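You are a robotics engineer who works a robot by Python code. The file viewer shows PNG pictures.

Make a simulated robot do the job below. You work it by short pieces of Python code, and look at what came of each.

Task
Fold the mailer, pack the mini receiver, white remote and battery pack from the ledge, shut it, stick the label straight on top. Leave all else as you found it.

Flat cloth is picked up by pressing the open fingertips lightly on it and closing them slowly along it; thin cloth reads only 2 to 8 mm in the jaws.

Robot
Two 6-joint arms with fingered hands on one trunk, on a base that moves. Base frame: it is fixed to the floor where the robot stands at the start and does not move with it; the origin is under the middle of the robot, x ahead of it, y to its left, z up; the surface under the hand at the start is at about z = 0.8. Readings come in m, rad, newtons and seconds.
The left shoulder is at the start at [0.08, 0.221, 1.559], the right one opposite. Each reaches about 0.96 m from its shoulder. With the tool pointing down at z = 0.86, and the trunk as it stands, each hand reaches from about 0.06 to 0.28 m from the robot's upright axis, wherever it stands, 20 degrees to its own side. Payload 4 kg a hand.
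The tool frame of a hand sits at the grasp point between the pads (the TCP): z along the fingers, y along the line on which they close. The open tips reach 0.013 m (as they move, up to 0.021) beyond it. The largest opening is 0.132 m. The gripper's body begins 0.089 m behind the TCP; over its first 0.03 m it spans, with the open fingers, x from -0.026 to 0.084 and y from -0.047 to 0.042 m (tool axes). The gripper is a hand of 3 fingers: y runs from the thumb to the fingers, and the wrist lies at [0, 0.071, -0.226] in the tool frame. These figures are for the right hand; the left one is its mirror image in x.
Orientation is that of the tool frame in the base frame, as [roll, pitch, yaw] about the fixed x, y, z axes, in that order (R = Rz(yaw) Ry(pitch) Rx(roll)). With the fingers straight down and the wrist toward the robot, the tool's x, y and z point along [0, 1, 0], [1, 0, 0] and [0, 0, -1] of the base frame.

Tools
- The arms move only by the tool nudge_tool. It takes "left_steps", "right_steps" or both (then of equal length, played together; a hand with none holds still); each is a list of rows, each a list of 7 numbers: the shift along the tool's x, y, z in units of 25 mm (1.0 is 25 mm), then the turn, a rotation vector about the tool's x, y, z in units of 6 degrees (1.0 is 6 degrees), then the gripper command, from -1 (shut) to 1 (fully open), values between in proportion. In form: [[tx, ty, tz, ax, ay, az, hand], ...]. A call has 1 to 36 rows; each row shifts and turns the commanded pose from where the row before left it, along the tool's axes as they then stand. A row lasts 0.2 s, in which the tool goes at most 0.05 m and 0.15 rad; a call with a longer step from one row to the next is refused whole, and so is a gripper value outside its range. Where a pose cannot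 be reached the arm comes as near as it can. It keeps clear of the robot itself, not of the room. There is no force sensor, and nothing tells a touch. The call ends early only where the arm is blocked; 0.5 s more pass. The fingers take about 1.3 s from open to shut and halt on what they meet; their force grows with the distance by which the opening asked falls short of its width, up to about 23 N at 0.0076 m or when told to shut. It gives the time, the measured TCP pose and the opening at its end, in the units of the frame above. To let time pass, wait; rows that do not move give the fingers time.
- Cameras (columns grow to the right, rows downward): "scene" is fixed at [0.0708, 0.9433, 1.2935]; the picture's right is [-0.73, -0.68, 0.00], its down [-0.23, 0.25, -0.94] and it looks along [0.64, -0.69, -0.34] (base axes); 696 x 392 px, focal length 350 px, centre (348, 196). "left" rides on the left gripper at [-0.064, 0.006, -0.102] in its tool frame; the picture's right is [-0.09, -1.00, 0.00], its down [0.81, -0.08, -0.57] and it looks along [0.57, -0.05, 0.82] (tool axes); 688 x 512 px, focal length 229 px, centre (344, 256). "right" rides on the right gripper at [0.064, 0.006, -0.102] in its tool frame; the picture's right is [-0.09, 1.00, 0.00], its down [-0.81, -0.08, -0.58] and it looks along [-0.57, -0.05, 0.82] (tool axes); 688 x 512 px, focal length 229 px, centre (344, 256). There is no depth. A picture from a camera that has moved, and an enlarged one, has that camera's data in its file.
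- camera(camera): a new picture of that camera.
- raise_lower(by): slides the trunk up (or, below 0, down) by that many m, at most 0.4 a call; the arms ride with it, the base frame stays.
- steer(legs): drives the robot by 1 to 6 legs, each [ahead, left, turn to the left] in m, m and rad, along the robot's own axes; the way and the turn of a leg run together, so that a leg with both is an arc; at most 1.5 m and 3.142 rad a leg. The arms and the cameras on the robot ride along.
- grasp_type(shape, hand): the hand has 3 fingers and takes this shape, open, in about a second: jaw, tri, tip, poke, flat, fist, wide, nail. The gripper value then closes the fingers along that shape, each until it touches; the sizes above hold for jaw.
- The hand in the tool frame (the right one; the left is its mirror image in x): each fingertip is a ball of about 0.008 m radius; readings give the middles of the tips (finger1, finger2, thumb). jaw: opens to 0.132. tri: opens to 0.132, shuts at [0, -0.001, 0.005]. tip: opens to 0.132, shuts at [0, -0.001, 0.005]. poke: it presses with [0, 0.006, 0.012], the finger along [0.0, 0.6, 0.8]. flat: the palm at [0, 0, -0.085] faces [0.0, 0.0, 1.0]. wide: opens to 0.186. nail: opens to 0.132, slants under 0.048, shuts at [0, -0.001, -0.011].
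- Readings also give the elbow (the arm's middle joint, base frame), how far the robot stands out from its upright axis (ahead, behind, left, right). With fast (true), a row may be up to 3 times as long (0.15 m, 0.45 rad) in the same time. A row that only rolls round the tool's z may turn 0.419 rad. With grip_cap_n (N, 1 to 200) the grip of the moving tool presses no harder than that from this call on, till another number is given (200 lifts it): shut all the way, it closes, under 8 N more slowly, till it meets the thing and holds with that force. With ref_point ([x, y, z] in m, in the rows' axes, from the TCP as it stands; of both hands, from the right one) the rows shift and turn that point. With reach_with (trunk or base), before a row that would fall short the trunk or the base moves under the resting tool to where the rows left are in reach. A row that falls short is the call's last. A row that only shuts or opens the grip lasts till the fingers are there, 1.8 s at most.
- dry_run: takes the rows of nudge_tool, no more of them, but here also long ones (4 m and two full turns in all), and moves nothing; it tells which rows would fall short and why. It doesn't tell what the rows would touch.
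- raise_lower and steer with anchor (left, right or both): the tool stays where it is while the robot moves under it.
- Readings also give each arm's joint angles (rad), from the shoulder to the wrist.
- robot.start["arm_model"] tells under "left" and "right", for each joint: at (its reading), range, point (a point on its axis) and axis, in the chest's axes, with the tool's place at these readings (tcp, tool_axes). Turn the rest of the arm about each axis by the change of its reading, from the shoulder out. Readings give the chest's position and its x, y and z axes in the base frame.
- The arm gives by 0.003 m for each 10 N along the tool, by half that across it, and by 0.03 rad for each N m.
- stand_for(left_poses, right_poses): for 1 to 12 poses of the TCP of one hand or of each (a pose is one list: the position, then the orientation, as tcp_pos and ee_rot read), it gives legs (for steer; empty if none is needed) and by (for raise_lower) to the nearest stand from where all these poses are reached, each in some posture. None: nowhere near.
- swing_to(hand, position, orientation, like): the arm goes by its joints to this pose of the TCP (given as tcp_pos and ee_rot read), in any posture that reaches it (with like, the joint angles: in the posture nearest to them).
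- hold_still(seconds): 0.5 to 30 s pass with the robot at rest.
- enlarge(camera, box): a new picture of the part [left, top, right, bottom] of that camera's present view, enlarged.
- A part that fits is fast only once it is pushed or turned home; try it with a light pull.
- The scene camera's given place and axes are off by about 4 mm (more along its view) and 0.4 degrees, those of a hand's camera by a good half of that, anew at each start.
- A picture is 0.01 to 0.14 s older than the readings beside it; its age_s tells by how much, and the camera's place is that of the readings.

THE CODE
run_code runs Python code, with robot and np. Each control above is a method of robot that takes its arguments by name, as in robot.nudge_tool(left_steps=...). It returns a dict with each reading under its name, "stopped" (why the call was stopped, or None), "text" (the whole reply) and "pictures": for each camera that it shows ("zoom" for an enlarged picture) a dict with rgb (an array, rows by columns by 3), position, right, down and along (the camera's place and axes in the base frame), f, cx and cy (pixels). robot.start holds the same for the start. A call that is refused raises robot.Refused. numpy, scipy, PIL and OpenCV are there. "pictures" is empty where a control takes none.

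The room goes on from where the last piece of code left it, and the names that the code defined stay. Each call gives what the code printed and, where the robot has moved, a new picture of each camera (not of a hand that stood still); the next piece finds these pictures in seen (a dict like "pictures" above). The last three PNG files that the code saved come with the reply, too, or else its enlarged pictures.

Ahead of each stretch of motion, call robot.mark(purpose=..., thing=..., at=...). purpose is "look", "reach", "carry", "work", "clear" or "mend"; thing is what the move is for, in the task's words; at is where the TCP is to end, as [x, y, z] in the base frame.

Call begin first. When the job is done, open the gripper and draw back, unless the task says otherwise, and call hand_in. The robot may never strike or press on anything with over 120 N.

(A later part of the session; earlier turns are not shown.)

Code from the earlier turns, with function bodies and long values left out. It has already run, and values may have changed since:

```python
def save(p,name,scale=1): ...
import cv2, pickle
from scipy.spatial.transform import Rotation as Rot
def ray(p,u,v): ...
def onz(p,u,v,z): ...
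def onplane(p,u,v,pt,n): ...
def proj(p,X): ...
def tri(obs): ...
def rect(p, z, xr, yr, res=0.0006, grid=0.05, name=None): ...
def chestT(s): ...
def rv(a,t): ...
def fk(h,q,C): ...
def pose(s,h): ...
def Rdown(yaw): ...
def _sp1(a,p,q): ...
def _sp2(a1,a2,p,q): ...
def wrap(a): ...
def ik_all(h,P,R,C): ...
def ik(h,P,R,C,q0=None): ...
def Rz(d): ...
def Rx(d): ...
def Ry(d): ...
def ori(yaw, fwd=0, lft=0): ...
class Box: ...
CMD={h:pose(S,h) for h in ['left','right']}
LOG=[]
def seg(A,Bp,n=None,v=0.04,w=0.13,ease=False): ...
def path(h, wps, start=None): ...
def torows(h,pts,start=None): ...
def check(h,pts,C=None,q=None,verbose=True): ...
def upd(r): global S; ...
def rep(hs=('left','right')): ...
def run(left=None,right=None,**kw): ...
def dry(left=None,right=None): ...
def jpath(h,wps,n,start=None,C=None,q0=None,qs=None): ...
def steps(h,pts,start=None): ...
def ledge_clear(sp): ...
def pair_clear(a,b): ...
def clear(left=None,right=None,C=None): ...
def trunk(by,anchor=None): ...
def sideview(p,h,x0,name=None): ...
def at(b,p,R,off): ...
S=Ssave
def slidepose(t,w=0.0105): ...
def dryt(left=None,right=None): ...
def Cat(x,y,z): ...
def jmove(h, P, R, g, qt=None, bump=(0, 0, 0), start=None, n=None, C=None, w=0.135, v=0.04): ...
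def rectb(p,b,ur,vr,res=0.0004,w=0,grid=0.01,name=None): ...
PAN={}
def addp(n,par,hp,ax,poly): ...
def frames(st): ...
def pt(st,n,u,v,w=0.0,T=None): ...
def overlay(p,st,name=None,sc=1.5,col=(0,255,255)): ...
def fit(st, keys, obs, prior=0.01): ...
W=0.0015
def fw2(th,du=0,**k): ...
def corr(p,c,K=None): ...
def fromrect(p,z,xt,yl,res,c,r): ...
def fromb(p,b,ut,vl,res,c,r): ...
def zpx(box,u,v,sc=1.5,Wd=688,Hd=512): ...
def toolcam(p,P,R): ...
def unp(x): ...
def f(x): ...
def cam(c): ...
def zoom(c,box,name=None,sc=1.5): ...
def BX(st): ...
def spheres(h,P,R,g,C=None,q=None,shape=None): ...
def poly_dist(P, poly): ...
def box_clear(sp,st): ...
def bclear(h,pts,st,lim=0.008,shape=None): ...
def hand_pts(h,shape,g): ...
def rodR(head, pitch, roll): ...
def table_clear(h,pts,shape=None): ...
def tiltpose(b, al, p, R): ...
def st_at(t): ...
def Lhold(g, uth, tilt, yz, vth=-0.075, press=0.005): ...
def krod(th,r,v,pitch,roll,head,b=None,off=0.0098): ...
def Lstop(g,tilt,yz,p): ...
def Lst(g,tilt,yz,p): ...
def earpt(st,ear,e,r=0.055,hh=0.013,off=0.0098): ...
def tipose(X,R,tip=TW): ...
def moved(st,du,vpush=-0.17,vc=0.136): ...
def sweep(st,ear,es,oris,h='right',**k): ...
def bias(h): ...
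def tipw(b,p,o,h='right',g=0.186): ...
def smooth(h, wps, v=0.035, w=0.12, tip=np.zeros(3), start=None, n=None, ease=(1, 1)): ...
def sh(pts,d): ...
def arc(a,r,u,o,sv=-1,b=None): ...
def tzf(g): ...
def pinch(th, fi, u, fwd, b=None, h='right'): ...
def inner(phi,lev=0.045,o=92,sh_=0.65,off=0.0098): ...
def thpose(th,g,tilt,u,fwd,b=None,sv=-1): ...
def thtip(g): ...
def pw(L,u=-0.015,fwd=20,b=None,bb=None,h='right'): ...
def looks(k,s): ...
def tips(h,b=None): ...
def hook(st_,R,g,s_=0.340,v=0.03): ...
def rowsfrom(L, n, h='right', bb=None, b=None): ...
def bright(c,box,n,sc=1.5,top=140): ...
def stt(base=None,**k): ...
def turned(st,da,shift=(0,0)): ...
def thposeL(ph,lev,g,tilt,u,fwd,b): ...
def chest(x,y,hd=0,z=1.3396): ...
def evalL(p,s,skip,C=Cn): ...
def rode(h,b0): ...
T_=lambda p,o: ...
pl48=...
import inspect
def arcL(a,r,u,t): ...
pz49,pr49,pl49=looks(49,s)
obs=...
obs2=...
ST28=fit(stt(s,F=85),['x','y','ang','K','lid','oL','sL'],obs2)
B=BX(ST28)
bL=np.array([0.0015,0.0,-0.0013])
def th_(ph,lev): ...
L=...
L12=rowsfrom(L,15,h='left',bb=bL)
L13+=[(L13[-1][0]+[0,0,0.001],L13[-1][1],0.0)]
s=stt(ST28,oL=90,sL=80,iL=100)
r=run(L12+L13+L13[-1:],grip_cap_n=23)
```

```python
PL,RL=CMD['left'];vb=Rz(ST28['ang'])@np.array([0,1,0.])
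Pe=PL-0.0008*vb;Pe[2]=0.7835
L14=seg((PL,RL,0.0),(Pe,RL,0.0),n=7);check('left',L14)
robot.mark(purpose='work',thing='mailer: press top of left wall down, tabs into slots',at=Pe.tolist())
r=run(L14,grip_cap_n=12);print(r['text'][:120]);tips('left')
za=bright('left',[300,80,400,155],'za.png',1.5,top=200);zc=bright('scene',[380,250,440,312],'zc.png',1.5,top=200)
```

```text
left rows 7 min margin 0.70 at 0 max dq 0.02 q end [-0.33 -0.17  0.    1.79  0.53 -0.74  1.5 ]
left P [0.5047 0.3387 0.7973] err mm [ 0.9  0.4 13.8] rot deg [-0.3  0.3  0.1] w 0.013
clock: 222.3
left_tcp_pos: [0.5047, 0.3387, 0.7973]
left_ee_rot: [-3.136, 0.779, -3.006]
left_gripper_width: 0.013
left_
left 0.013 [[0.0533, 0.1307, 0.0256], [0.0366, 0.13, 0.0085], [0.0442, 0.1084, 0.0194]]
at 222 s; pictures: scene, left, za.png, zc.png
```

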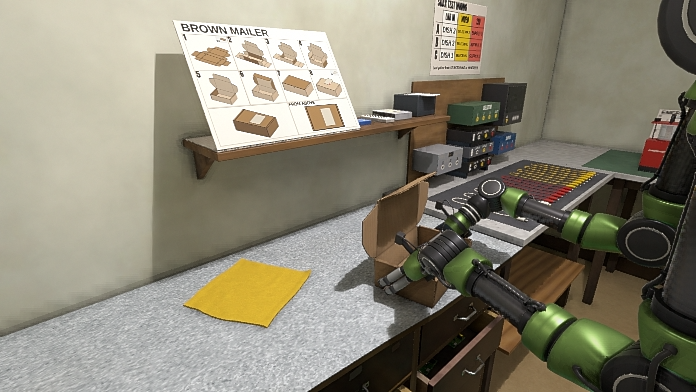

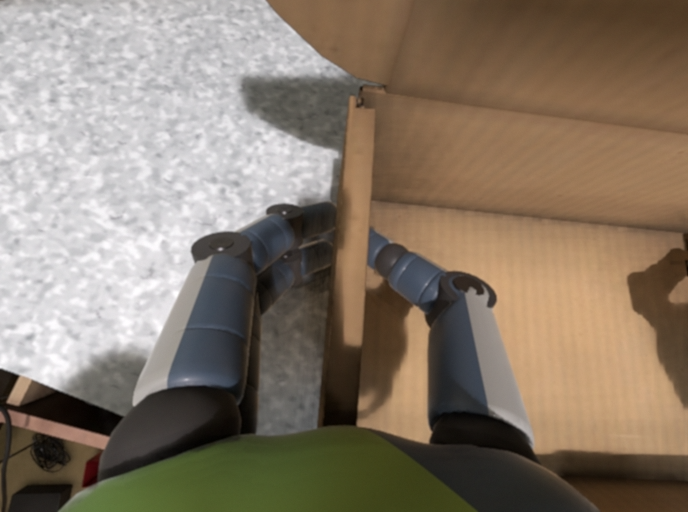

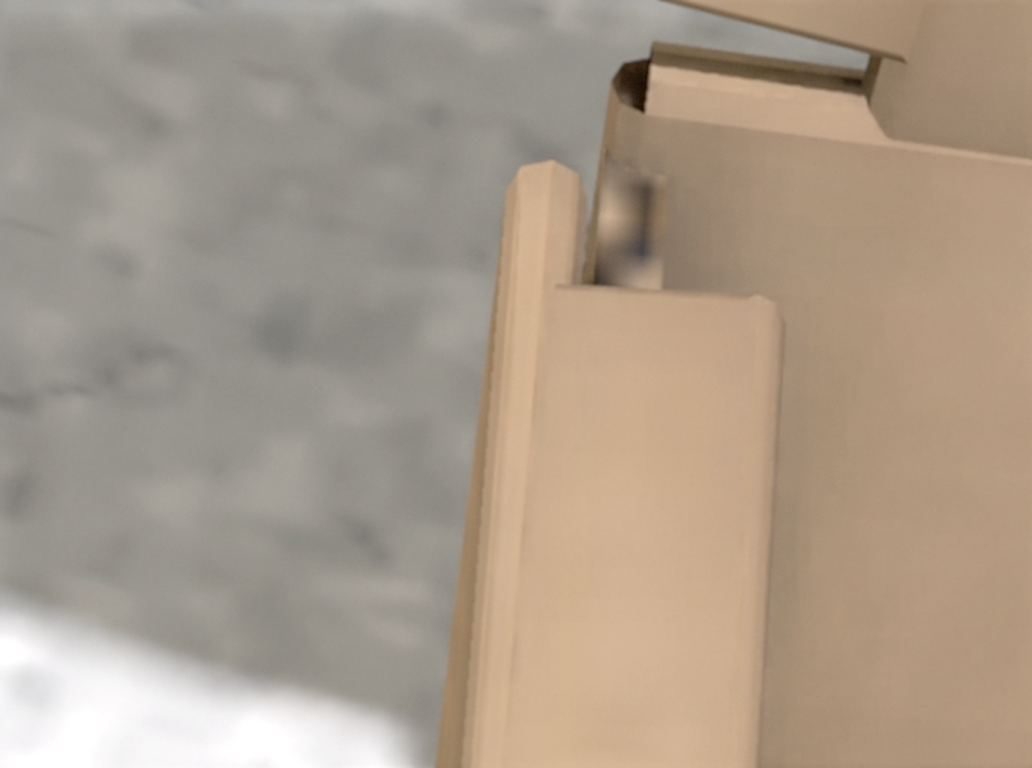

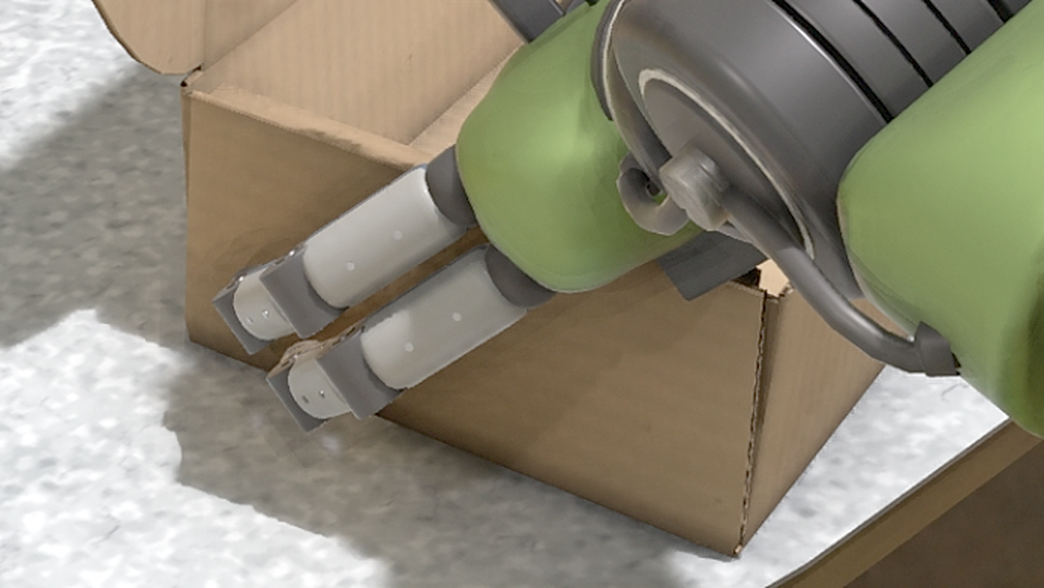

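```python
za=bright('right',[288,80,388,155],'za.png',1.5,top=200)
pzl=zoom('scene',[345,80,455,142],'zl.png',2);pzs=zoom('scene',[170,10,370,160],'zs.png',2)
```

```text
at 222 s; pictures: za.png, zl.png, zs.png
```

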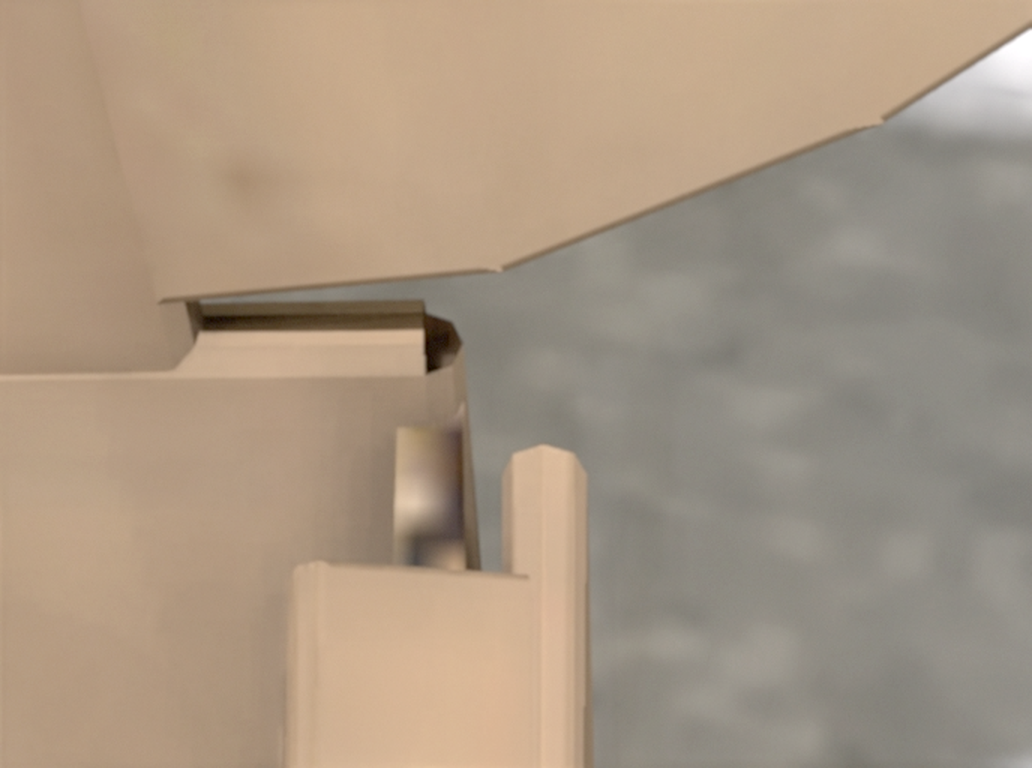

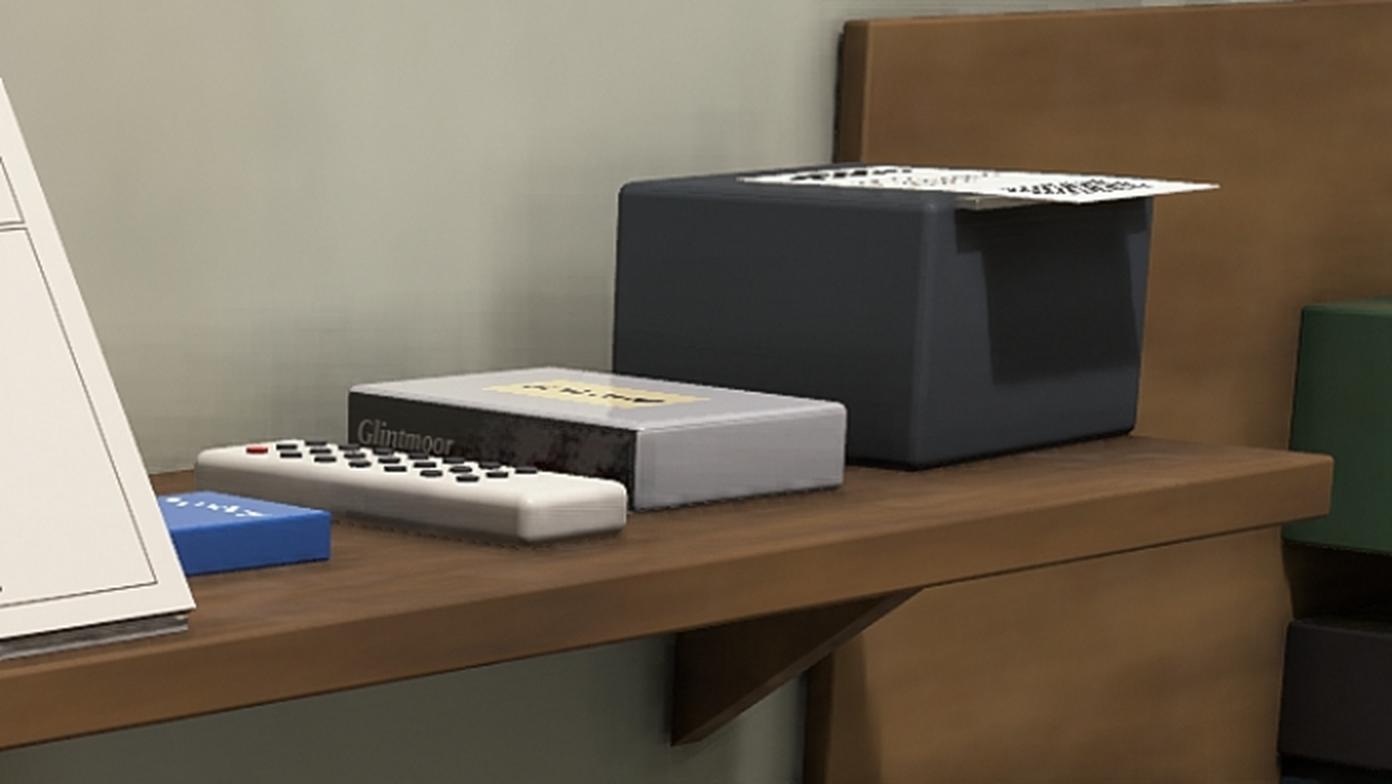

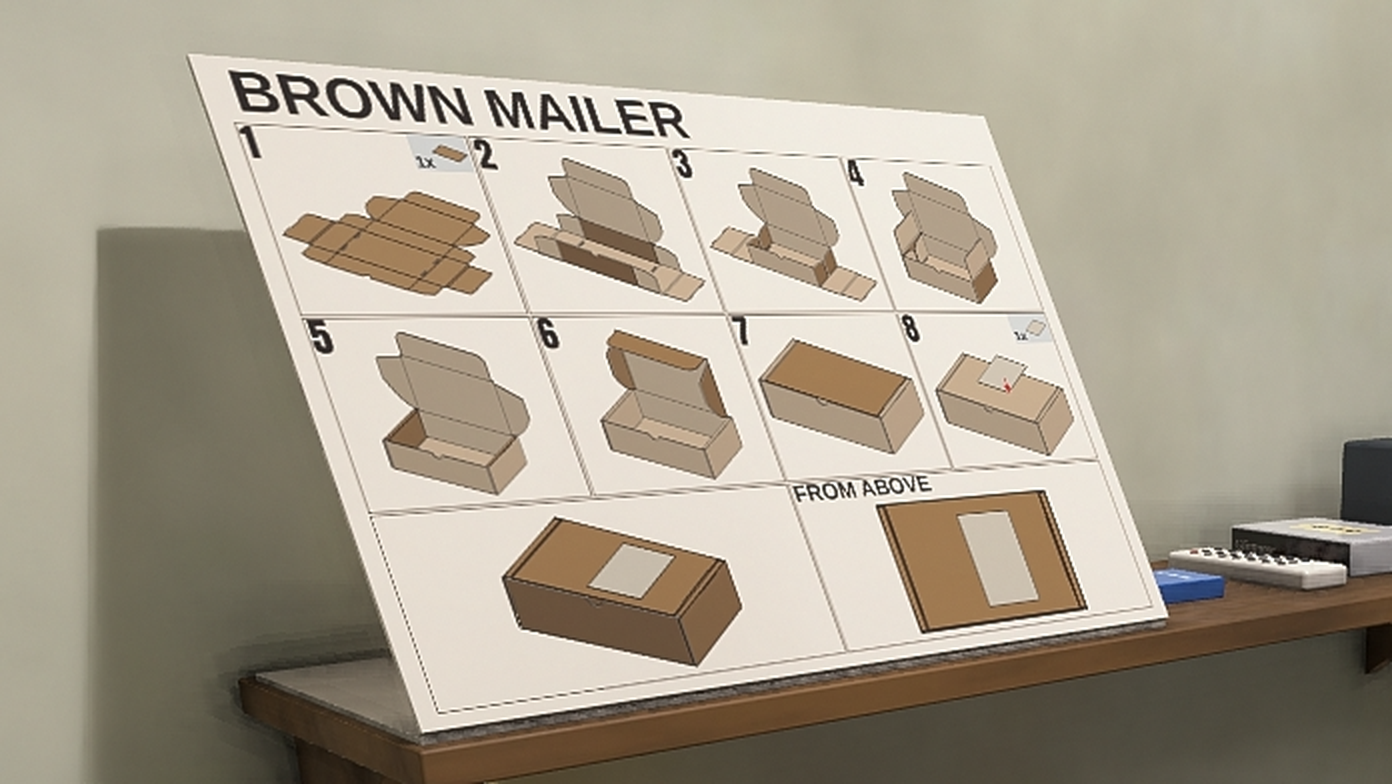

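```python
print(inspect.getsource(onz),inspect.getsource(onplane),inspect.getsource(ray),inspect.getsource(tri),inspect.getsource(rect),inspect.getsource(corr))
def hz(p,px,base,k=2):
    o,d=ray(p,px[0]/k,px[1]/k);t=((base-o)[:2]@d[:2])/(d[:2]@d[:2]);return (o+t*d)[2]
Z=1.128
for n,b_,t_ in [('bat FR',(330,560),(330,513)),('bat F',(190,576),(180,527)),('rem FL',(524,545),(524,492)),('rem FR',(627,528),(627,482)),('rec FL',(636,510),(636,428)),('rec FR',(845,489),(847,402)),('blk FL',(920,472),(932,195)),('blk FR',(1137,433),(1155,180))]:
    X=onz(pzl,b_[0]/2,b_[1]/2,Z);print(n,X.round(4),'h %.4f'%(hz(pzl,t_,X)-Z))
print('rem BL',onz(pzl,195/2,455/2,Z+0.0165).round(4),'rec BL',onz(pzl,349/2,386/2,Z+0.030).round(4),'rec BR',onz(pzl,552/2,365/2,Z+0.030).round(4),'bat BR',onz(pzl,205/2,490/2,Z+0.015).round(4))
print('ledge corner',onz(pzl,1334/2,456/2,Z).round(4),onz(pzl,0,668/2,Z).round(4))
pzf=zoom('scene',[285,92,365,142],'zf.png',2)
```

```text
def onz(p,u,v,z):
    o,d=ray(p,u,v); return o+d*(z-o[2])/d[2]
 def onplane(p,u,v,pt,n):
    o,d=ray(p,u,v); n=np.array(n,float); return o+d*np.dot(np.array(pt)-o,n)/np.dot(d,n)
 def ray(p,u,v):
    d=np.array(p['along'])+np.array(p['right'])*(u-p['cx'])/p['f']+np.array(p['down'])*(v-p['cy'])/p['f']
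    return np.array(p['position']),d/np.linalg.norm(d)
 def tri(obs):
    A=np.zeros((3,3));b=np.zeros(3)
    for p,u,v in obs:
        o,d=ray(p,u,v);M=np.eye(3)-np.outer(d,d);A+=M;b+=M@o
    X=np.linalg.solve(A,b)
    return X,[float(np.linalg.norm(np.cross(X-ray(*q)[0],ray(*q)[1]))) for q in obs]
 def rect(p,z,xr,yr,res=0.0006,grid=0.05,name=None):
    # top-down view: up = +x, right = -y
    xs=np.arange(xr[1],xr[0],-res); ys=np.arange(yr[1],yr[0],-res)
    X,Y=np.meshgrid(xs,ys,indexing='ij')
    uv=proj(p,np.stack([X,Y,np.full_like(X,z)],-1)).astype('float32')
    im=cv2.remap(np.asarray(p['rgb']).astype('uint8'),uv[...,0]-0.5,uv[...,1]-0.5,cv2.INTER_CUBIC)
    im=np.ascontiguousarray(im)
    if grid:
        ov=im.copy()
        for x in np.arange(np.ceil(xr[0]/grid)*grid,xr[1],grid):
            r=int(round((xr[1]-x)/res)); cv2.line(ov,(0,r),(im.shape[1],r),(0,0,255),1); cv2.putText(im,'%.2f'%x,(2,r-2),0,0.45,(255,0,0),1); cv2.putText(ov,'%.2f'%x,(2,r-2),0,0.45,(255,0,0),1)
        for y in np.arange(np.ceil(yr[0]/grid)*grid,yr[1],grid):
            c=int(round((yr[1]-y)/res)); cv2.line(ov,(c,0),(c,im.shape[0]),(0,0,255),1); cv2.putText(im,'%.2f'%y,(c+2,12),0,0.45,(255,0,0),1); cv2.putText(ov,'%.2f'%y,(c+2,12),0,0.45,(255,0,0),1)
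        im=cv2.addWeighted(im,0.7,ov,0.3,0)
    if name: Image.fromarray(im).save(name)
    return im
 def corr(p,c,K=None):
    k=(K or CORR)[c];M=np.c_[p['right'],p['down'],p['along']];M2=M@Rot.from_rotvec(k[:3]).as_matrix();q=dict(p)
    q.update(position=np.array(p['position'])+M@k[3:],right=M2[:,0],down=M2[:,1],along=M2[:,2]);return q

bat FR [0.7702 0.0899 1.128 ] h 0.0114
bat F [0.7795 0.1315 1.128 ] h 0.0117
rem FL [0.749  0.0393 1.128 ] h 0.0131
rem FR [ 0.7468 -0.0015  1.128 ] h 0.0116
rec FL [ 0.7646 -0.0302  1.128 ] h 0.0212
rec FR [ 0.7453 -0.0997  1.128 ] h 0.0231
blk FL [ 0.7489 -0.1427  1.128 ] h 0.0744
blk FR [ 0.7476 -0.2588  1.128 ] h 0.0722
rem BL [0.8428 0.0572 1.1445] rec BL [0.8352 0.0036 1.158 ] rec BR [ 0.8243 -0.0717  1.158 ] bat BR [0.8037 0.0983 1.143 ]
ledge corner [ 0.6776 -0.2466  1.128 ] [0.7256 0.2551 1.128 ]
at 222 s; pictures: zf.png
```

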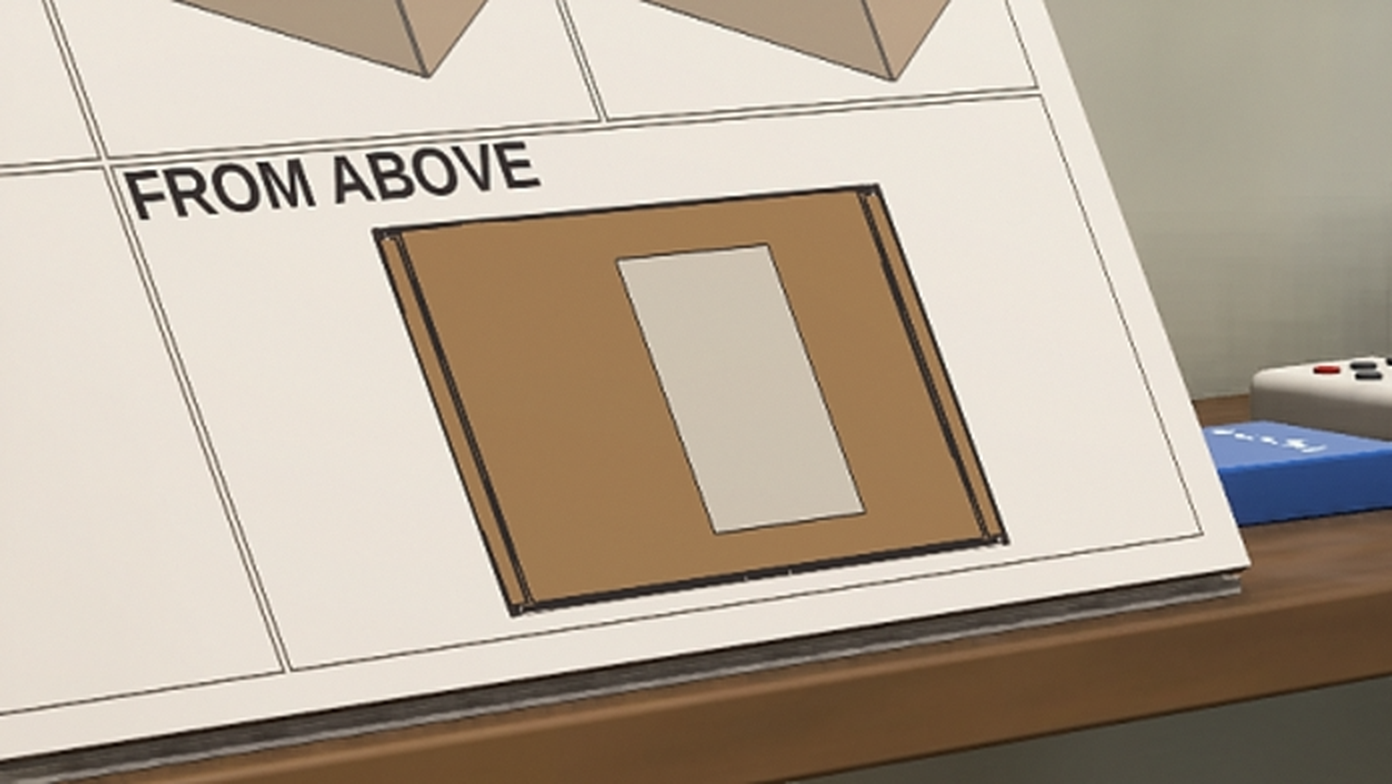

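```python
H=cv2.getPerspectiveTransform(np.float32([(374,230),(877,185),(1008,543),(513,614)]),np.float32([(0.078,0.1245),(0.078,-0.1245),(-0.078,-0.1245),(-0.078,0.1245)]))
print(cv2.perspectiveTransform(np.float32([[(616,260),(768,243),(865,512),(716,534),(768,574)]]),H)[0].round(4))
print(robot.start['chest position'], S['chest position'])
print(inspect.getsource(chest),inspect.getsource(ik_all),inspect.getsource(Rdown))
print(robot.start['arm_model']['right'])
for k,v in PAN.items():
    if k in ('lid','tuck','dL','F'): print(k,v)
```

```text
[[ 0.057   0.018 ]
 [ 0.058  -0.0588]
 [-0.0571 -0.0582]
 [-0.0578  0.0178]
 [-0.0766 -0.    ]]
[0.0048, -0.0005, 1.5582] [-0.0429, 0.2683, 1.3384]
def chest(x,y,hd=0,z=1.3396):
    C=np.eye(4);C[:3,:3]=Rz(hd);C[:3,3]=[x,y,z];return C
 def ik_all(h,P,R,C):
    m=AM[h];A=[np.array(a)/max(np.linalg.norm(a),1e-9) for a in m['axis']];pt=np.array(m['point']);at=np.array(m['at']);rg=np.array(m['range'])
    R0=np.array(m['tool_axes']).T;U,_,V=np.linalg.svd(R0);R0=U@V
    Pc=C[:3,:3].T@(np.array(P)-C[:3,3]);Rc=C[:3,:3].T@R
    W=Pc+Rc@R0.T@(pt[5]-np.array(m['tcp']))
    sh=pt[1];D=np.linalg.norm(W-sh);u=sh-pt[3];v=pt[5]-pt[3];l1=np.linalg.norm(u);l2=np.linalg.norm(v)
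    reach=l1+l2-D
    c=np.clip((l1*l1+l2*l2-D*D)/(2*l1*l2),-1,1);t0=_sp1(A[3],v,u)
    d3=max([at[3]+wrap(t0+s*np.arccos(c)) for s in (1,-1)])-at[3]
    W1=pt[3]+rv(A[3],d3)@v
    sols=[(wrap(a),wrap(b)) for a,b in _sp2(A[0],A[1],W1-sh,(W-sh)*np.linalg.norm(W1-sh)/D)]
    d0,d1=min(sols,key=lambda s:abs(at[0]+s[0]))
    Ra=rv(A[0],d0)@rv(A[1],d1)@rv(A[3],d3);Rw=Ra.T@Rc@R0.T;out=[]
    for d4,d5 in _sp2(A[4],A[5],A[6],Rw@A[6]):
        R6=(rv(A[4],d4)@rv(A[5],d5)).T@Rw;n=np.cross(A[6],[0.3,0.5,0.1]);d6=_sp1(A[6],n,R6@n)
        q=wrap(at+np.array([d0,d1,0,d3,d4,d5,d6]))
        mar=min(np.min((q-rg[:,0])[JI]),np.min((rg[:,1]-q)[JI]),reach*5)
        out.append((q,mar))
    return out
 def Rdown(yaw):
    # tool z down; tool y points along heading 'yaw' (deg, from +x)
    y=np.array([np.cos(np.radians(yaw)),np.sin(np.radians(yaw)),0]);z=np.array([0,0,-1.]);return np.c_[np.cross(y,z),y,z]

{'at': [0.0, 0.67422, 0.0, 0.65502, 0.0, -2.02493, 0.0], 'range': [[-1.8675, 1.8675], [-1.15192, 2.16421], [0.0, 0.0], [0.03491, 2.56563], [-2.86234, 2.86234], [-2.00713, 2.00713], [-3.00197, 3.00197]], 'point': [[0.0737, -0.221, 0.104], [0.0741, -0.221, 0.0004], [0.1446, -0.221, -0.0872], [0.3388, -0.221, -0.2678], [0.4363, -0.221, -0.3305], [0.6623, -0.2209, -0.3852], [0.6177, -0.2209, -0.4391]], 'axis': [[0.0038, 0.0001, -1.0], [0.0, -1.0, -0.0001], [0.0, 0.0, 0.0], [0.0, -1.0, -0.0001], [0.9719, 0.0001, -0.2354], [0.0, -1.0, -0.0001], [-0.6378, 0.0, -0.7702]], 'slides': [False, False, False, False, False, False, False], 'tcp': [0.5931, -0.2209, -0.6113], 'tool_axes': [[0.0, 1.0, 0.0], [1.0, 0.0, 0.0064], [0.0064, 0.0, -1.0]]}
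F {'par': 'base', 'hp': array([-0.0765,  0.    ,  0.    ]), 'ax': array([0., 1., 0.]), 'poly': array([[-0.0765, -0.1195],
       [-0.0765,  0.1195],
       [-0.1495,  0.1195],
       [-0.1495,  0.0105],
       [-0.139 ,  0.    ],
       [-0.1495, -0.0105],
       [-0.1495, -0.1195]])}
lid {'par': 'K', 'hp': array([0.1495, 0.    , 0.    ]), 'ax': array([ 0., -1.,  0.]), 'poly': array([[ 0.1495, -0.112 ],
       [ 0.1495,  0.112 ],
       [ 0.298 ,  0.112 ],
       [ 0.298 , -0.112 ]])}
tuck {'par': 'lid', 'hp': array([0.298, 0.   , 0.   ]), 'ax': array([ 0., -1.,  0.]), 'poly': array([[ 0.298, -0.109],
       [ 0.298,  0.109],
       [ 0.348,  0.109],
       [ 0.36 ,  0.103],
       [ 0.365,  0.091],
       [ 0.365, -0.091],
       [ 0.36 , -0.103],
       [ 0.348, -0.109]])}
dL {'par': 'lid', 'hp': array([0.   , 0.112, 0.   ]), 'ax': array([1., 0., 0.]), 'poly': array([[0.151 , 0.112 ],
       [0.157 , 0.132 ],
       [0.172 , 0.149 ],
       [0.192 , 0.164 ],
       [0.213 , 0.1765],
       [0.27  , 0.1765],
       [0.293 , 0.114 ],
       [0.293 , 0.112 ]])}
at 222 s; pictures: none, as the robot has not moved
```

```python
SB=stt(ST28,oL=90,sL=86,iL=94,oR=90,sR=86,iR=94,eFL=90,eKL=90,F=85,K=85,lid=3)
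B=BX(SB)
items={'rec':(0.805,-0.075,1.139),'rem':(0.81,0.02,1.136),'bat':(0.81,0.105,1.136)}
for yaw in (-90,90):
  for lean in (0,8):
    for bx,by,hd,cz in [(0.0,0.2,0,1.45),(0.03,0.2,0,1.45),(0.03,0.2,0,1.52),(0.03,0.27,0,1.5),(0.0,0.2,15,1.5),(-0.02,0.2,20,1.5)]:
        C=chest(bx,by,hd,cz);o=[]
        for n,P in items.items():
            q,m=ik('right',np.array(P),Rz(4)@ori(yaw,lean),C);o.append(round(float(m),2))
        for v in (-0.04,0.05):
            P,R=B.pose((0,v,0.012),ori(yaw,lean));q2,m=ik('right',P,R,C,q);o.append(round(float(m),2))
        print(yaw,lean,(bx,by,hd,cz),o,q.round(1),q2.round(1))
print(np.round(CMD['right'][1],2), ori(-90,0).round(1))
for yaw in (-90,90):
  for lean in (0,8):
    P,R=B.pose((0,-0.03,0.012),ori(yaw,lean));sp=spheres('right',P,R,0.085,C=chest(0.03,0.2,0,1.5));print(yaw,lean,{n:(round(d*1000),k) for n,(d,k) in box_clear(sp,SB).items() if d<0.02})
```

```text
-90 0 (0.0, 0.2, 0, 1.45) [-0.15, -0.13, -0.14, 0.52, 0.44] [-0.1  1.3  0.   0.2  0.7 -1.6  1.6] [-0.5  0.2  0.   1.2  0.7 -1.2  1.8]
-90 0 (0.03, 0.2, 0, 1.45) [-0.0, 0.02, 0.01, 0.62, 0.53] [-0.1  1.3  0.   0.4  0.7 -1.6  1.6] [-0.5  0.2  0.   1.3  0.7 -1.2  1.8]
-90 0 (0.03, 0.2, 0, 1.52) [-0.06, -0.04, -0.05, 0.35, 0.27] [-0.1  1.2  0.   0.2  0.7 -1.5  1.5] [-0.5  0.2  0.   1.   0.8 -1.1  1.6]
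-90 0 (0.03, 0.27, 0, 1.5) [-0.12, -0.05, -0.02, 0.48, 0.45] [ 0.   1.3  0.   0.2  0.7 -1.6  1.4] [-0.4  0.1  0.   1.2  0.7 -1.2  1.6]
-90 0 (0.0, 0.2, 15, 1.5) [0.05, 0.09, 0.1, 0.53, 0.46] [ 0.2  1.   0.   0.7  0.7 -1.7  1.7] [-0.2  0.1  0.   1.2  0.7 -1.2  1.7]
-90 0 (-0.02, 0.2, 20, 1.5) [0.02, 0.07, 0.09, 0.53, 0.47] [ 0.3  1.1  0.   0.6  0.7 -1.7  1.6] [-0.1  0.1  0.   1.2  0.7 -1.2  1.7]
-90 8 (0.0, 0.2, 0, 1.45) [-0.0, 0.02, 0.02, 0.62, 0.53] [-0.1  1.2  0.   0.4  0.7 -1.5  1.5] [-0.5  0.1  0.   1.3  0.7 -1.1  1.7]
-90 8 (0.03, 0.2, 0, 1.45) [0.15, 0.17, 0.17, 0.71, 0.62] [-0.1  1.   0.   0.8  0.7 -1.7  1.7] [-0.5  0.1  0.   1.4  0.6 -1.1  1.8]
-90 8 (0.03, 0.2, 0, 1.52) [0.08, 0.11, 0.1, 0.44, 0.36] [-0.1  1.   0.   0.7  0.7 -1.6  1.6] [-0.6  0.1  0.   1.1  0.7 -1.   1.6]
-90 8 (0.03, 0.27, 0, 1.5) [0.02, 0.1, 0.13, 0.57, 0.53] [ 0.   1.   0.   0.8  0.7 -1.7  1.5] [-0.4  0.   0.   1.3  0.7 -1.1  1.5]
-90 8 (0.0, 0.2, 15, 1.5) [0.16, 0.22, 0.25, 0.61, 0.54] [ 0.2  0.9  0.   1.   0.7 -1.7  1.6] [-0.3  0.   0.   1.3  0.7 -1.   1.6]
-90 8 (-0.02, 0.2, 20, 1.5) [0.16, 0.22, 0.24, 0.61, 0.55] [ 0.3  0.9  0.   0.9  0.7 -1.7  1.6] [-0.1  0.   0.   1.3  0.7 -1.1  1.6]
90 0 (0.0, 0.2, 0, 1.45) [-0.05, -0.12, -0.21, 0.27, 0.19] [-0.3  1.3  0.   0.2 -0.7 -1.7 -1.4] [-0.7  0.5  0.   0.9 -0.6 -1.7 -0.9]
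90 0 (0.03, 0.2, 0, 1.45) [0.1, 0.03, -0.06, 0.22, 0.2] [-0.3  1.3  0.   0.2 -0.7 -1.7 -1.4] [-0.8  0.4  0.   1.  -0.6 -1.8 -0.9]
90 0 (0.03, 0.2, 0, 1.52) [0.04, -0.03, -0.12, 0.2, 0.03] [-0.3  1.3  0.   0.2 -0.7 -1.6 -1.3] [-0.8  0.6  0.   0.5 -0.5 -1.5 -0.8]
90 0 (0.03, 0.27, 0, 1.5) [0.05, 0.03, -0.02, 0.4, 0.27] [-0.2  1.3  0.   0.2 -0.7 -1.6 -1.4] [-0.7  0.3  0.   1.  -0.6 -1.7 -1. ]
90 0 (0.0, 0.2, 15, 1.5) [0.18, 0.13, 0.05, 0.34, 0.23] [ 0.   1.1  0.   0.5 -0.7 -1.8 -1.5] [-0.5  0.3  0.   0.9 -0.5 -1.7 -0.9]
90 0 (-0.02, 0.2, 20, 1.5) [0.16, 0.12, 0.05, 0.35, 0.25] [ 0.1  1.1  0.   0.5 -0.7 -1.7 -1.5] [-0.4  0.3  0.   1.  -0.6 -1.7 -0.9]
90 8 (0.0, 0.2, 0, 1.45) [0.1, 0.04, -0.05, 0.32, 0.28] [-0.3  1.3  0.   0.2 -0.7 -1.6 -1.3] [-0.8  0.4  0.   1.  -0.6 -1.7 -0.9]
90 8 (0.03, 0.2, 0, 1.45) [0.25, 0.18, 0.09, 0.28, 0.23] [-0.3  1.1  0.   0.7 -0.7 -1.8 -1.5] [-0.8  0.3  0.   1.1 -0.6 -1.8 -0.8]
90 8 (0.03, 0.2, 0, 1.52) [0.19, 0.12, 0.03, 0.28, 0.11] [-0.3  1.1  0.   0.5 -0.7 -1.6 -1.3] [-0.8  0.4  0.   0.7 -0.6 -1.5 -0.7]
90 8 (0.03, 0.27, 0, 1.5) [0.2, 0.18, 0.13, 0.47, 0.35] [-0.2  1.   0.   0.7 -0.7 -1.7 -1.5] [-0.7  0.2  0.   1.1 -0.6 -1.6 -0.9]
90 8 (0.0, 0.2, 15, 1.5) [0.33, 0.27, 0.2, 0.4, 0.31] [ 0.   0.9  0.   0.9 -0.7 -1.8 -1.5] [-0.6  0.2  0.   1.  -0.6 -1.7 -0.8]
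90 8 (-0.02, 0.2, 20, 1.5) [0.31, 0.27, 0.2, 0.41, 0.33] [ 0.1  0.9  0.   0.9 -0.7 -1.8 -1.5] [-0.4  0.2  0.   1.1 -0.6 -1.7 -0.8]
[[ 0.71  0.2   0.68]
 [ 0.17 -0.98  0.11]
 [ 0.69  0.03 -0.73]] [[ 1.  0.  0.]
 [ 0. -1.  0.]
 [ 0.  0. -1.]]
-90 0 {'base': (-1, 15), 'lid': (-6, 4), 'tuck': (-15, 0), 'eFR': (17, 20), 'eKR': (17, 11), 'sR': (17, 20), 'iR': (13, 20)}
-90 8 {'base': (-3, 15), 'lid': (11, 4), 'tuck': (14, 0), 'eFR': (17, 20), 'eKR': (17, 11), 'sR': (16, 11), 'iR': (13, 11)}
90 0 {'base': (-1, 15), 'tuck': (-16, 0), 'eFR': (16, 29), 'eKR': (16, 29), 'oR': (18, 29), 'sR': (16, 29), 'iR': (11, 29)}
90 8 {'base': (-3, 24), 'tuck': (14, 0), 'eFR': (14, 29), 'eKR': (18, 29), 'oR': (18, 29), 'sR': (17, 29), 'iR': (11, 29)}
at 222 s; pictures: none, as the robot has not moved
```

```python
psc=cam('scene');pzb=zoom('scene',[400,225,696,392],'zb.png',2)
pl_=cam('left');im=rect(pl48,0.25,(-0.4,0.6),(-0.3,0.8),res=0.001,grid=0.1,name='fl.png')
print(robot.start['stands out'],[l for t in LOG for l in t.split('\n') if l.startswith('stands out')][::12])
```

```text
[0.772, 0.29, 0.299, 0.292] ['stands out: [0.663, 0.29, 0.527, 0.356]', 'stands out: [0.644, 0.29, 0.378, 0.32]', 'stands out: [0.715, 0.29, 0.316, 0.311]', 'stands out: [0.667, 0.29, 0.302, 0.305]', 'stands out: [0.592, 0.29, 0.333, 0.319]', 'stands out: [0.605, 0.29, 0.305, 0.325]']
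at 222 s; pictures: zb.png, fl.png
```

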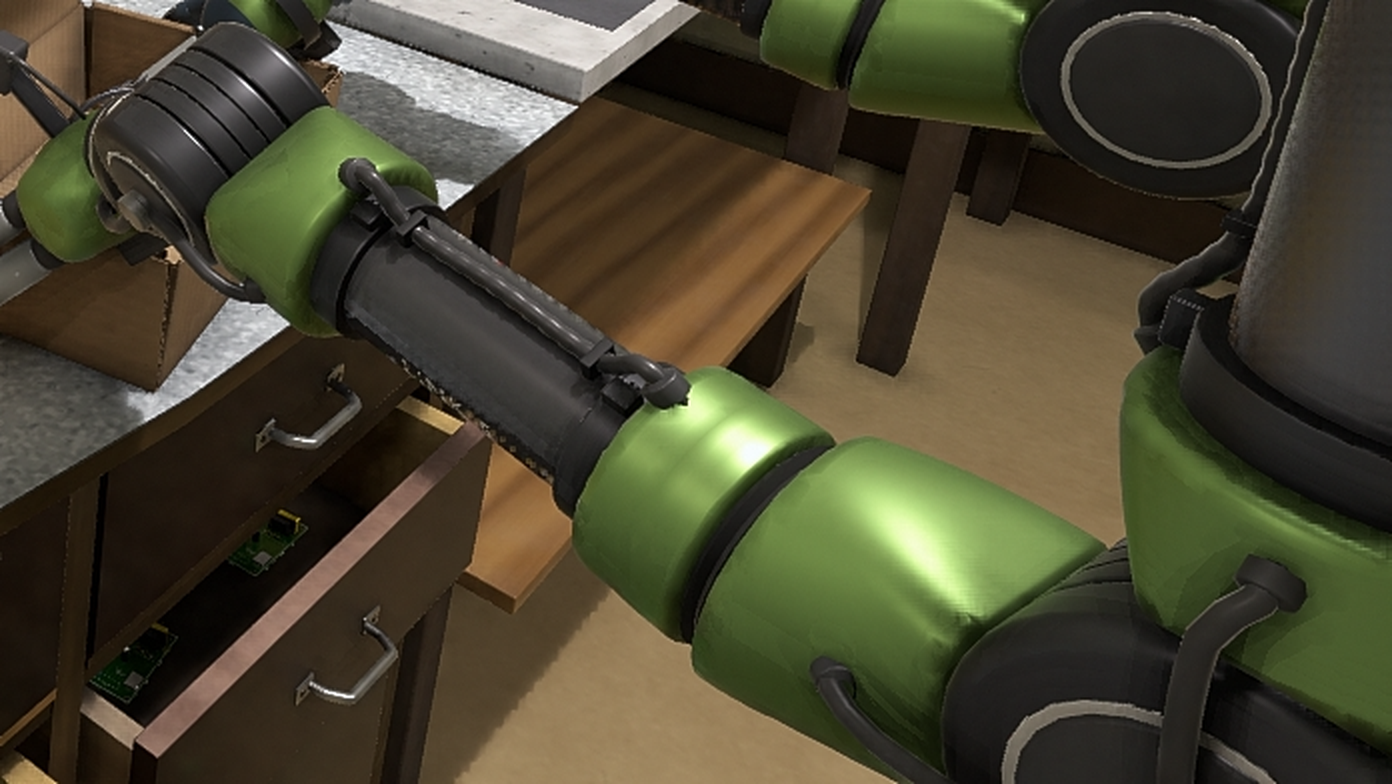

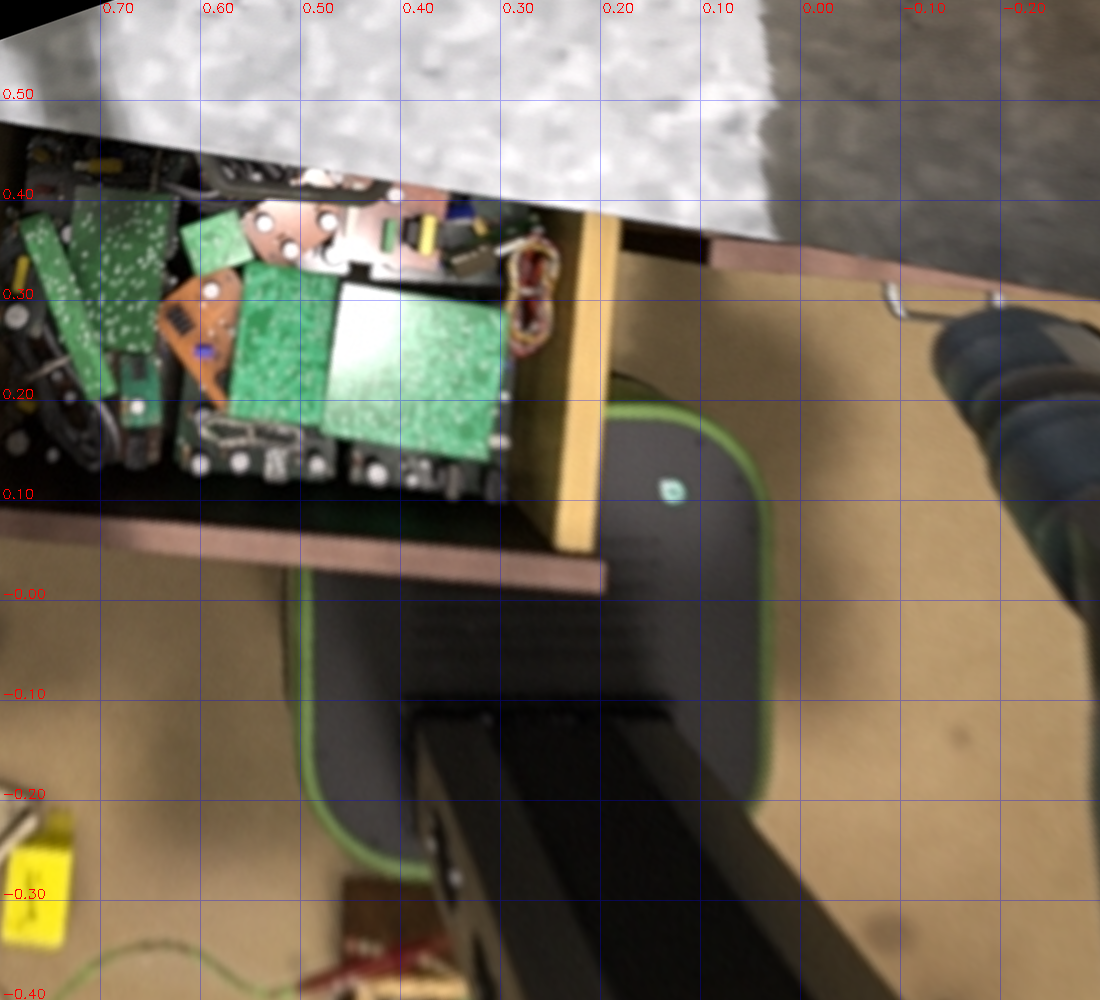

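```python
for x in (0.30,0.33,0.36): print(x,'shelf corners',onplane(pzb,515/2,600/2,(x,0,0),(1,0,0)).round(3),onplane(pzb,870/2,190/2,(x-0.07,0,0),(1,0,0)).round(3))
print('leg2 foot',onz(pzb,895/2,376/2,0).round(3),onz(pzb,770/2,388/2,0).round(3))
for x in (0.36,0.38): print('leg',onplane(pzb,430/2,780/2,(x,0,0),(1,0,0)).round(3),onplane(pzb,520/2,180/2,(x,0,0),(1,0,0)).round(3))
im=rect(psc,0.0,(-0.1,0.8),(-1.2,0.3),res=0.0015,grid=0.1,name='fl.png')
for lean in (0,4):
    for bx,by,hd,cz in [(0.0,0.15,15,1.42),(0.0,0.15,20,1.42),(-0.01,0.15,25,1.42),(-0.01,0.15,25,1.38),(-0.01,0.15,25,1.46),(-0.01,0.18,30,1.42)]:
        C=chest(bx,by,hd,cz);o=[]
        for n,P in items.items():
            q,m=ik('right',np.array(P),Rz(4)@ori(-90,lean),C);o.append(round(float(m),2))
        for v in (-0.04,0.05):
            P,R=B.pose((0,v,0.012),ori(-90,lean));q2,m=ik('right',P,R,C,q);o.append(round(float(m),2))
        print(lean,(bx,by,hd,cz),o,q.round(1),q2.round(1))
```

```text
0.3 shelf corners [ 0.3   -0.046  0.436] [ 0.23  -0.739  0.473]
0.33 shelf corners [ 0.33  -0.176  0.324] [ 0.26  -1.057  0.318]
0.36 shelf corners [ 0.36  -0.306  0.211] [ 0.29  -1.375  0.164]
leg2 foot [ 0.206 -1.233  0.   ] [ 0.312 -1.104  0.   ]
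leg [ 0.36  -0.147  0.14 ] [ 0.36  -0.113  0.708]
leg [ 0.38  -0.223  0.06 ] [ 0.38  -0.186  0.668]
0 (0.0, 0.15, 15, 1.42) [0.04, 0.13, 0.14, 0.59, 0.67] [ 0.1  1.1  0.   0.8  0.7 -1.8  1.8] [-0.3  0.1  0.   1.4  0.6 -1.3  1.9]
0 (0.0, 0.15, 20, 1.42) [-0.02, 0.07, 0.15, 0.58, 0.72] [ 0.2  1.   0.   0.9  0.7 -1.9  1.9] [-0.2  0.1  0.   1.5  0.6 -1.3  1.9]
0 (-0.01, 0.15, 25, 1.42) [-0.04, 0.04, 0.12, 0.56, 0.7] [ 0.4  1.   0.   1.   0.7 -1.9  1.9] [-0.1  0.   0.   1.6  0.6 -1.3  1.9]
0 (-0.01, 0.15, 25, 1.38) [-0.09, -0.01, 0.07, 0.47, 0.61] [ 0.4  1.1  0.   1.   0.8 -1.9  1.9] [-0.1  0.   0.   1.7  0.6 -1.4  2. ]
0 (-0.01, 0.15, 25, 1.46) [0.02, 0.1, 0.18, 0.65, 0.63] [ 0.4  1.   0.   0.9  0.7 -1.8  1.8] [-0.1  0.   0.   1.4  0.7 -1.2  1.9]
0 (-0.01, 0.18, 30, 1.42) [-0.09, -0.03, 0.04, 0.48, 0.64] [ 0.5  1.   0.   1.1  0.8 -2.   1.9] [ 0.  -0.1  0.   1.7  0.7 -1.4  1.9]
4 (0.0, 0.15, 15, 1.42) [0.05, 0.13, 0.22, 0.65, 0.71] [ 0.1  1.   0.   0.9  0.7 -1.8  1.8] [-0.4  0.1  0.   1.5  0.6 -1.2  1.9]
4 (0.0, 0.15, 20, 1.42) [-0.01, 0.08, 0.16, 0.63, 0.78] [ 0.2  1.   0.   1.   0.7 -1.8  1.8] [-0.3  0.   0.   1.6  0.6 -1.2  1.9]
4 (-0.01, 0.15, 25, 1.42) [-0.03, 0.05, 0.13, 0.61, 0.76] [ 0.4  1.   0.   1.1  0.7 -1.9  1.8] [-0.2 -0.   0.   1.6  0.6 -1.2  1.9]
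4 (-0.01, 0.15, 25, 1.38) [-0.08, 0.0, 0.08, 0.52, 0.67] [ 0.4  1.   0.   1.1  0.8 -1.9  1.9] [-0.2 -0.   0.   1.7  0.6 -1.3  2. ]
4 (-0.01, 0.15, 25, 1.46) [0.03, 0.11, 0.19, 0.71, 0.68] [ 0.4  0.9  0.   1.1  0.7 -1.8  1.8] [-0.2  0.   0.   1.5  0.6 -1.2  1.8]
4 (-0.01, 0.18, 30, 1.42) [-0.08, -0.02, 0.06, 0.54, 0.71] [ 0.5  0.9  0.   1.2  0.8 -2.   1.8] [ 0.  -0.1  0.   1.7  0.6 -1.3  1.8]
at 222 s; pictures: fl.png
```

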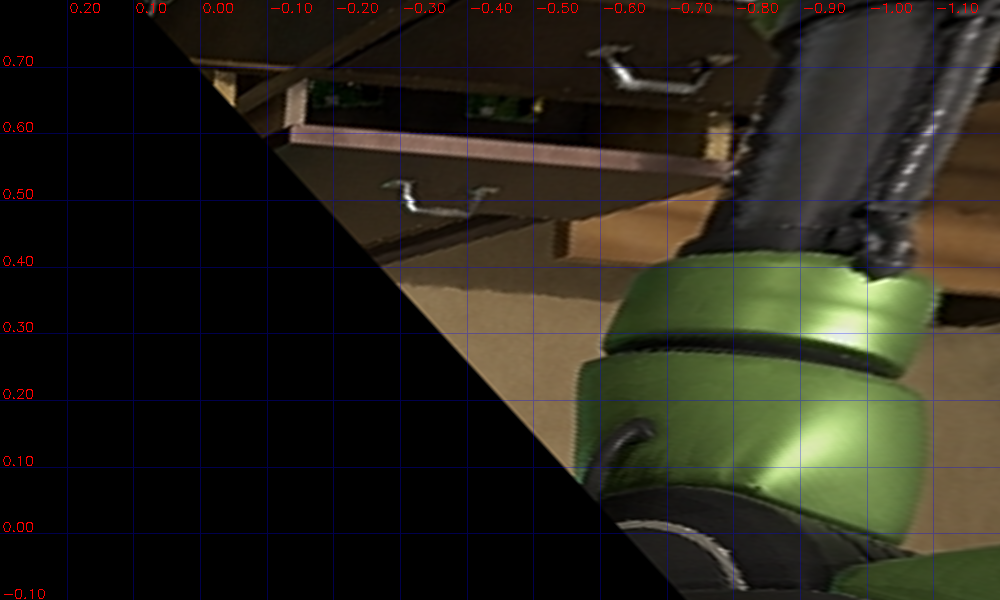

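```python
res=[]
for hd in (0,5,10,15,20):
  ext=0.17*(np.cos(np.radians(hd))+np.sin(np.radians(hd)))+0.12
  for bx in (0.335-ext,0.35-ext):
    for by in (0.10,0.15,0.20,0.25):
      for cz in (1.44,1.48,1.52,1.56):
        C=chest(bx,by,hd,cz);o=[]
        for n,P in items.items():
            for dP in ([0,0,0],[-0.01,0,0.04]):
                q,m=ik('right',np.array(P)+dP,Rz(4)@ori(-90,3),C,np.array([0,1,0,0.9,0.7,-1.7,1.7]));o.append(m)
        for v in (-0.04,0.05):
            P,R=B.pose((0,v,0.012),ori(-90,3));q2,m=ik('right',P,R,C,q);o.append(m)
        res.append((min(o),round(bx,3),by,hd,cz,np.round(o,2)))
for r_ in sorted(res,key=lambda x:-x[0])[:14]: print(r_)
for r_ in [x for x in sorted(res,key=lambda x:-x[0]) if x[3]==0][:4]: print(r_)
```

```text
(np.float64(0.13338496956859514), np.float64(0.022), 0.1, 15, 1.56, array([0.21, 0.14, 0.19, 0.25, 0.13, 0.23, 0.26, 0.13]))
(np.float64(0.13011057919411262), np.float64(0.033), 0.15, 10, 1.56, array([0.16, 0.13, 0.16, 0.23, 0.14, 0.24, 0.3 , 0.2 ]))
(np.float64(0.12320861666013072), np.float64(-0.003), 0.15, 20, 1.56, array([0.14, 0.12, 0.15, 0.21, 0.14, 0.24, 0.32, 0.23]))
(np.float64(0.11720471504264962), np.float64(0.012), 0.1, 20, 1.56, array([0.22, 0.12, 0.22, 0.22, 0.18, 0.28, 0.3 , 0.17]))
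(np.float64(0.11414681183403452), np.float64(0.007), 0.1, 15, 1.52, array([0.19, 0.11, 0.17, 0.22, 0.11, 0.2 , 0.39, 0.25]))
(np.float64(0.1111452960863113), np.float64(0.046), 0.1, 5, 1.52, array([0.21, 0.12, 0.18, 0.24, 0.11, 0.2 , 0.36, 0.22]))
(np.float64(0.10743790257832142), np.float64(0.022), 0.15, 15, 1.56, array([0.18, 0.11, 0.19, 0.2 , 0.17, 0.27, 0.33, 0.23]))
(np.float64(0.10572327053795338), np.float64(0.033), 0.2, 10, 1.56, array([0.12, 0.11, 0.16, 0.18, 0.16, 0.26, 0.35, 0.28]))
(np.float64(0.1056656999582789), np.float64(-0.003), 0.1, 20, 1.56, array([0.17, 0.15, 0.15, 0.25, 0.11, 0.21, 0.26, 0.14]))
(np.float64(0.10485622059231159), np.float64(0.018), 0.15, 10, 1.52, array([0.14, 0.1 , 0.14, 0.2 , 0.12, 0.2 , 0.42, 0.32]))
(np.float64(0.1036962727871471), np.float64(0.046), 0.15, 5, 1.56, array([0.14, 0.15, 0.14, 0.24, 0.1 , 0.2 , 0.28, 0.17]))
(np.float64(0.1026550261083975), np.float64(0.046), 0.2, 5, 1.56, array([0.1 , 0.13, 0.13, 0.2 , 0.13, 0.23, 0.33, 0.25]))
(np.float64(0.10174335411733826), np.float64(0.06), 0.15, 0, 1.52, array([0.17, 0.1 , 0.16, 0.2 , 0.13, 0.22, 0.42, 0.3 ]))
(np.float64(0.10044559513469409), np.float64(0.033), 0.1, 10, 1.52, array([0.19, 0.1 , 0.21, 0.21, 0.15, 0.24, 0.39, 0.25]))
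(np.float64(0.10174335411733826), np.float64(0.06), 0.15, 0, 1.52, array([0.17, 0.1 , 0.16, 0.2 , 0.13, 0.22, 0.42, 0.3 ]))
(np.float64(0.08669282939162748), np.float64(0.06), 0.2, 0, 1.56, array([0.09, 0.14, 0.11, 0.21, 0.1 , 0.2 , 0.31, 0.23]))
(np.float64(0.0849196450209111), np.float64(0.045), 0.15, 0, 1.48, array([0.14, 0.08, 0.13, 0.18, 0.09, 0.17, 0.53, 0.41]))
(np.float64(0.08049185718796203), np.float64(0.06), 0.1, 0, 1.48, array([0.17, 0.08, 0.19, 0.2 , 0.12, 0.2 , 0.49, 0.33]))
at 222 s; pictures: none, as the robot has not moved
```

```python
PR,RR=CMD['right'];Pm,_=pose(S,'right');print(Pm-PR)
R16=[(PR+[0,0,0.008],RR,0.0),(PR+[0,0,0.014],RR,0.022),(PR+[-0.002,0,0.024],RR,0.044),(PR+[-0.005,0,0.040],RR,0.05),(PR+[-0.008,0,0.054],RR,0.05)]
check('right',R16);bclear('right',R16[2:],SB,lim=0.012)
robot.mark(purpose='clear',thing='mailer: let go of the right wall',at=R16[-1][0].tolist())
run(None,R16)
pr51=cam('right');overlay(pr51,SB,'r51.png',2);za=bright('scene',[400,215,450,265],'za.png',1.5,top=150);zb=bright('right',[0,200,240,460],'zb.png',1.5,top=170);tips('right')
```

```text
[0.0006 0.0001 0.0106]
right rows 5 min margin 0.60 at 4 max dq 0.05 q end [ 0.11 -0.05  0.    1.85  0.87 -1.4   1.  ]
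right near: {}
right P [0.5306 0.1008 0.8402] err mm [-0.4 -0.1  0.6] rot deg [-0.2 -0.4 -0. ] w 0.0509
right 0.0509 [[0.0517, -0.1517, 0.07], [0.0341, -0.1535, 0.0528], [0.0382, -0.0853, 0.0593]]
at 225 s; pictures: scene, right, r51.png, za.png, zb.png
```

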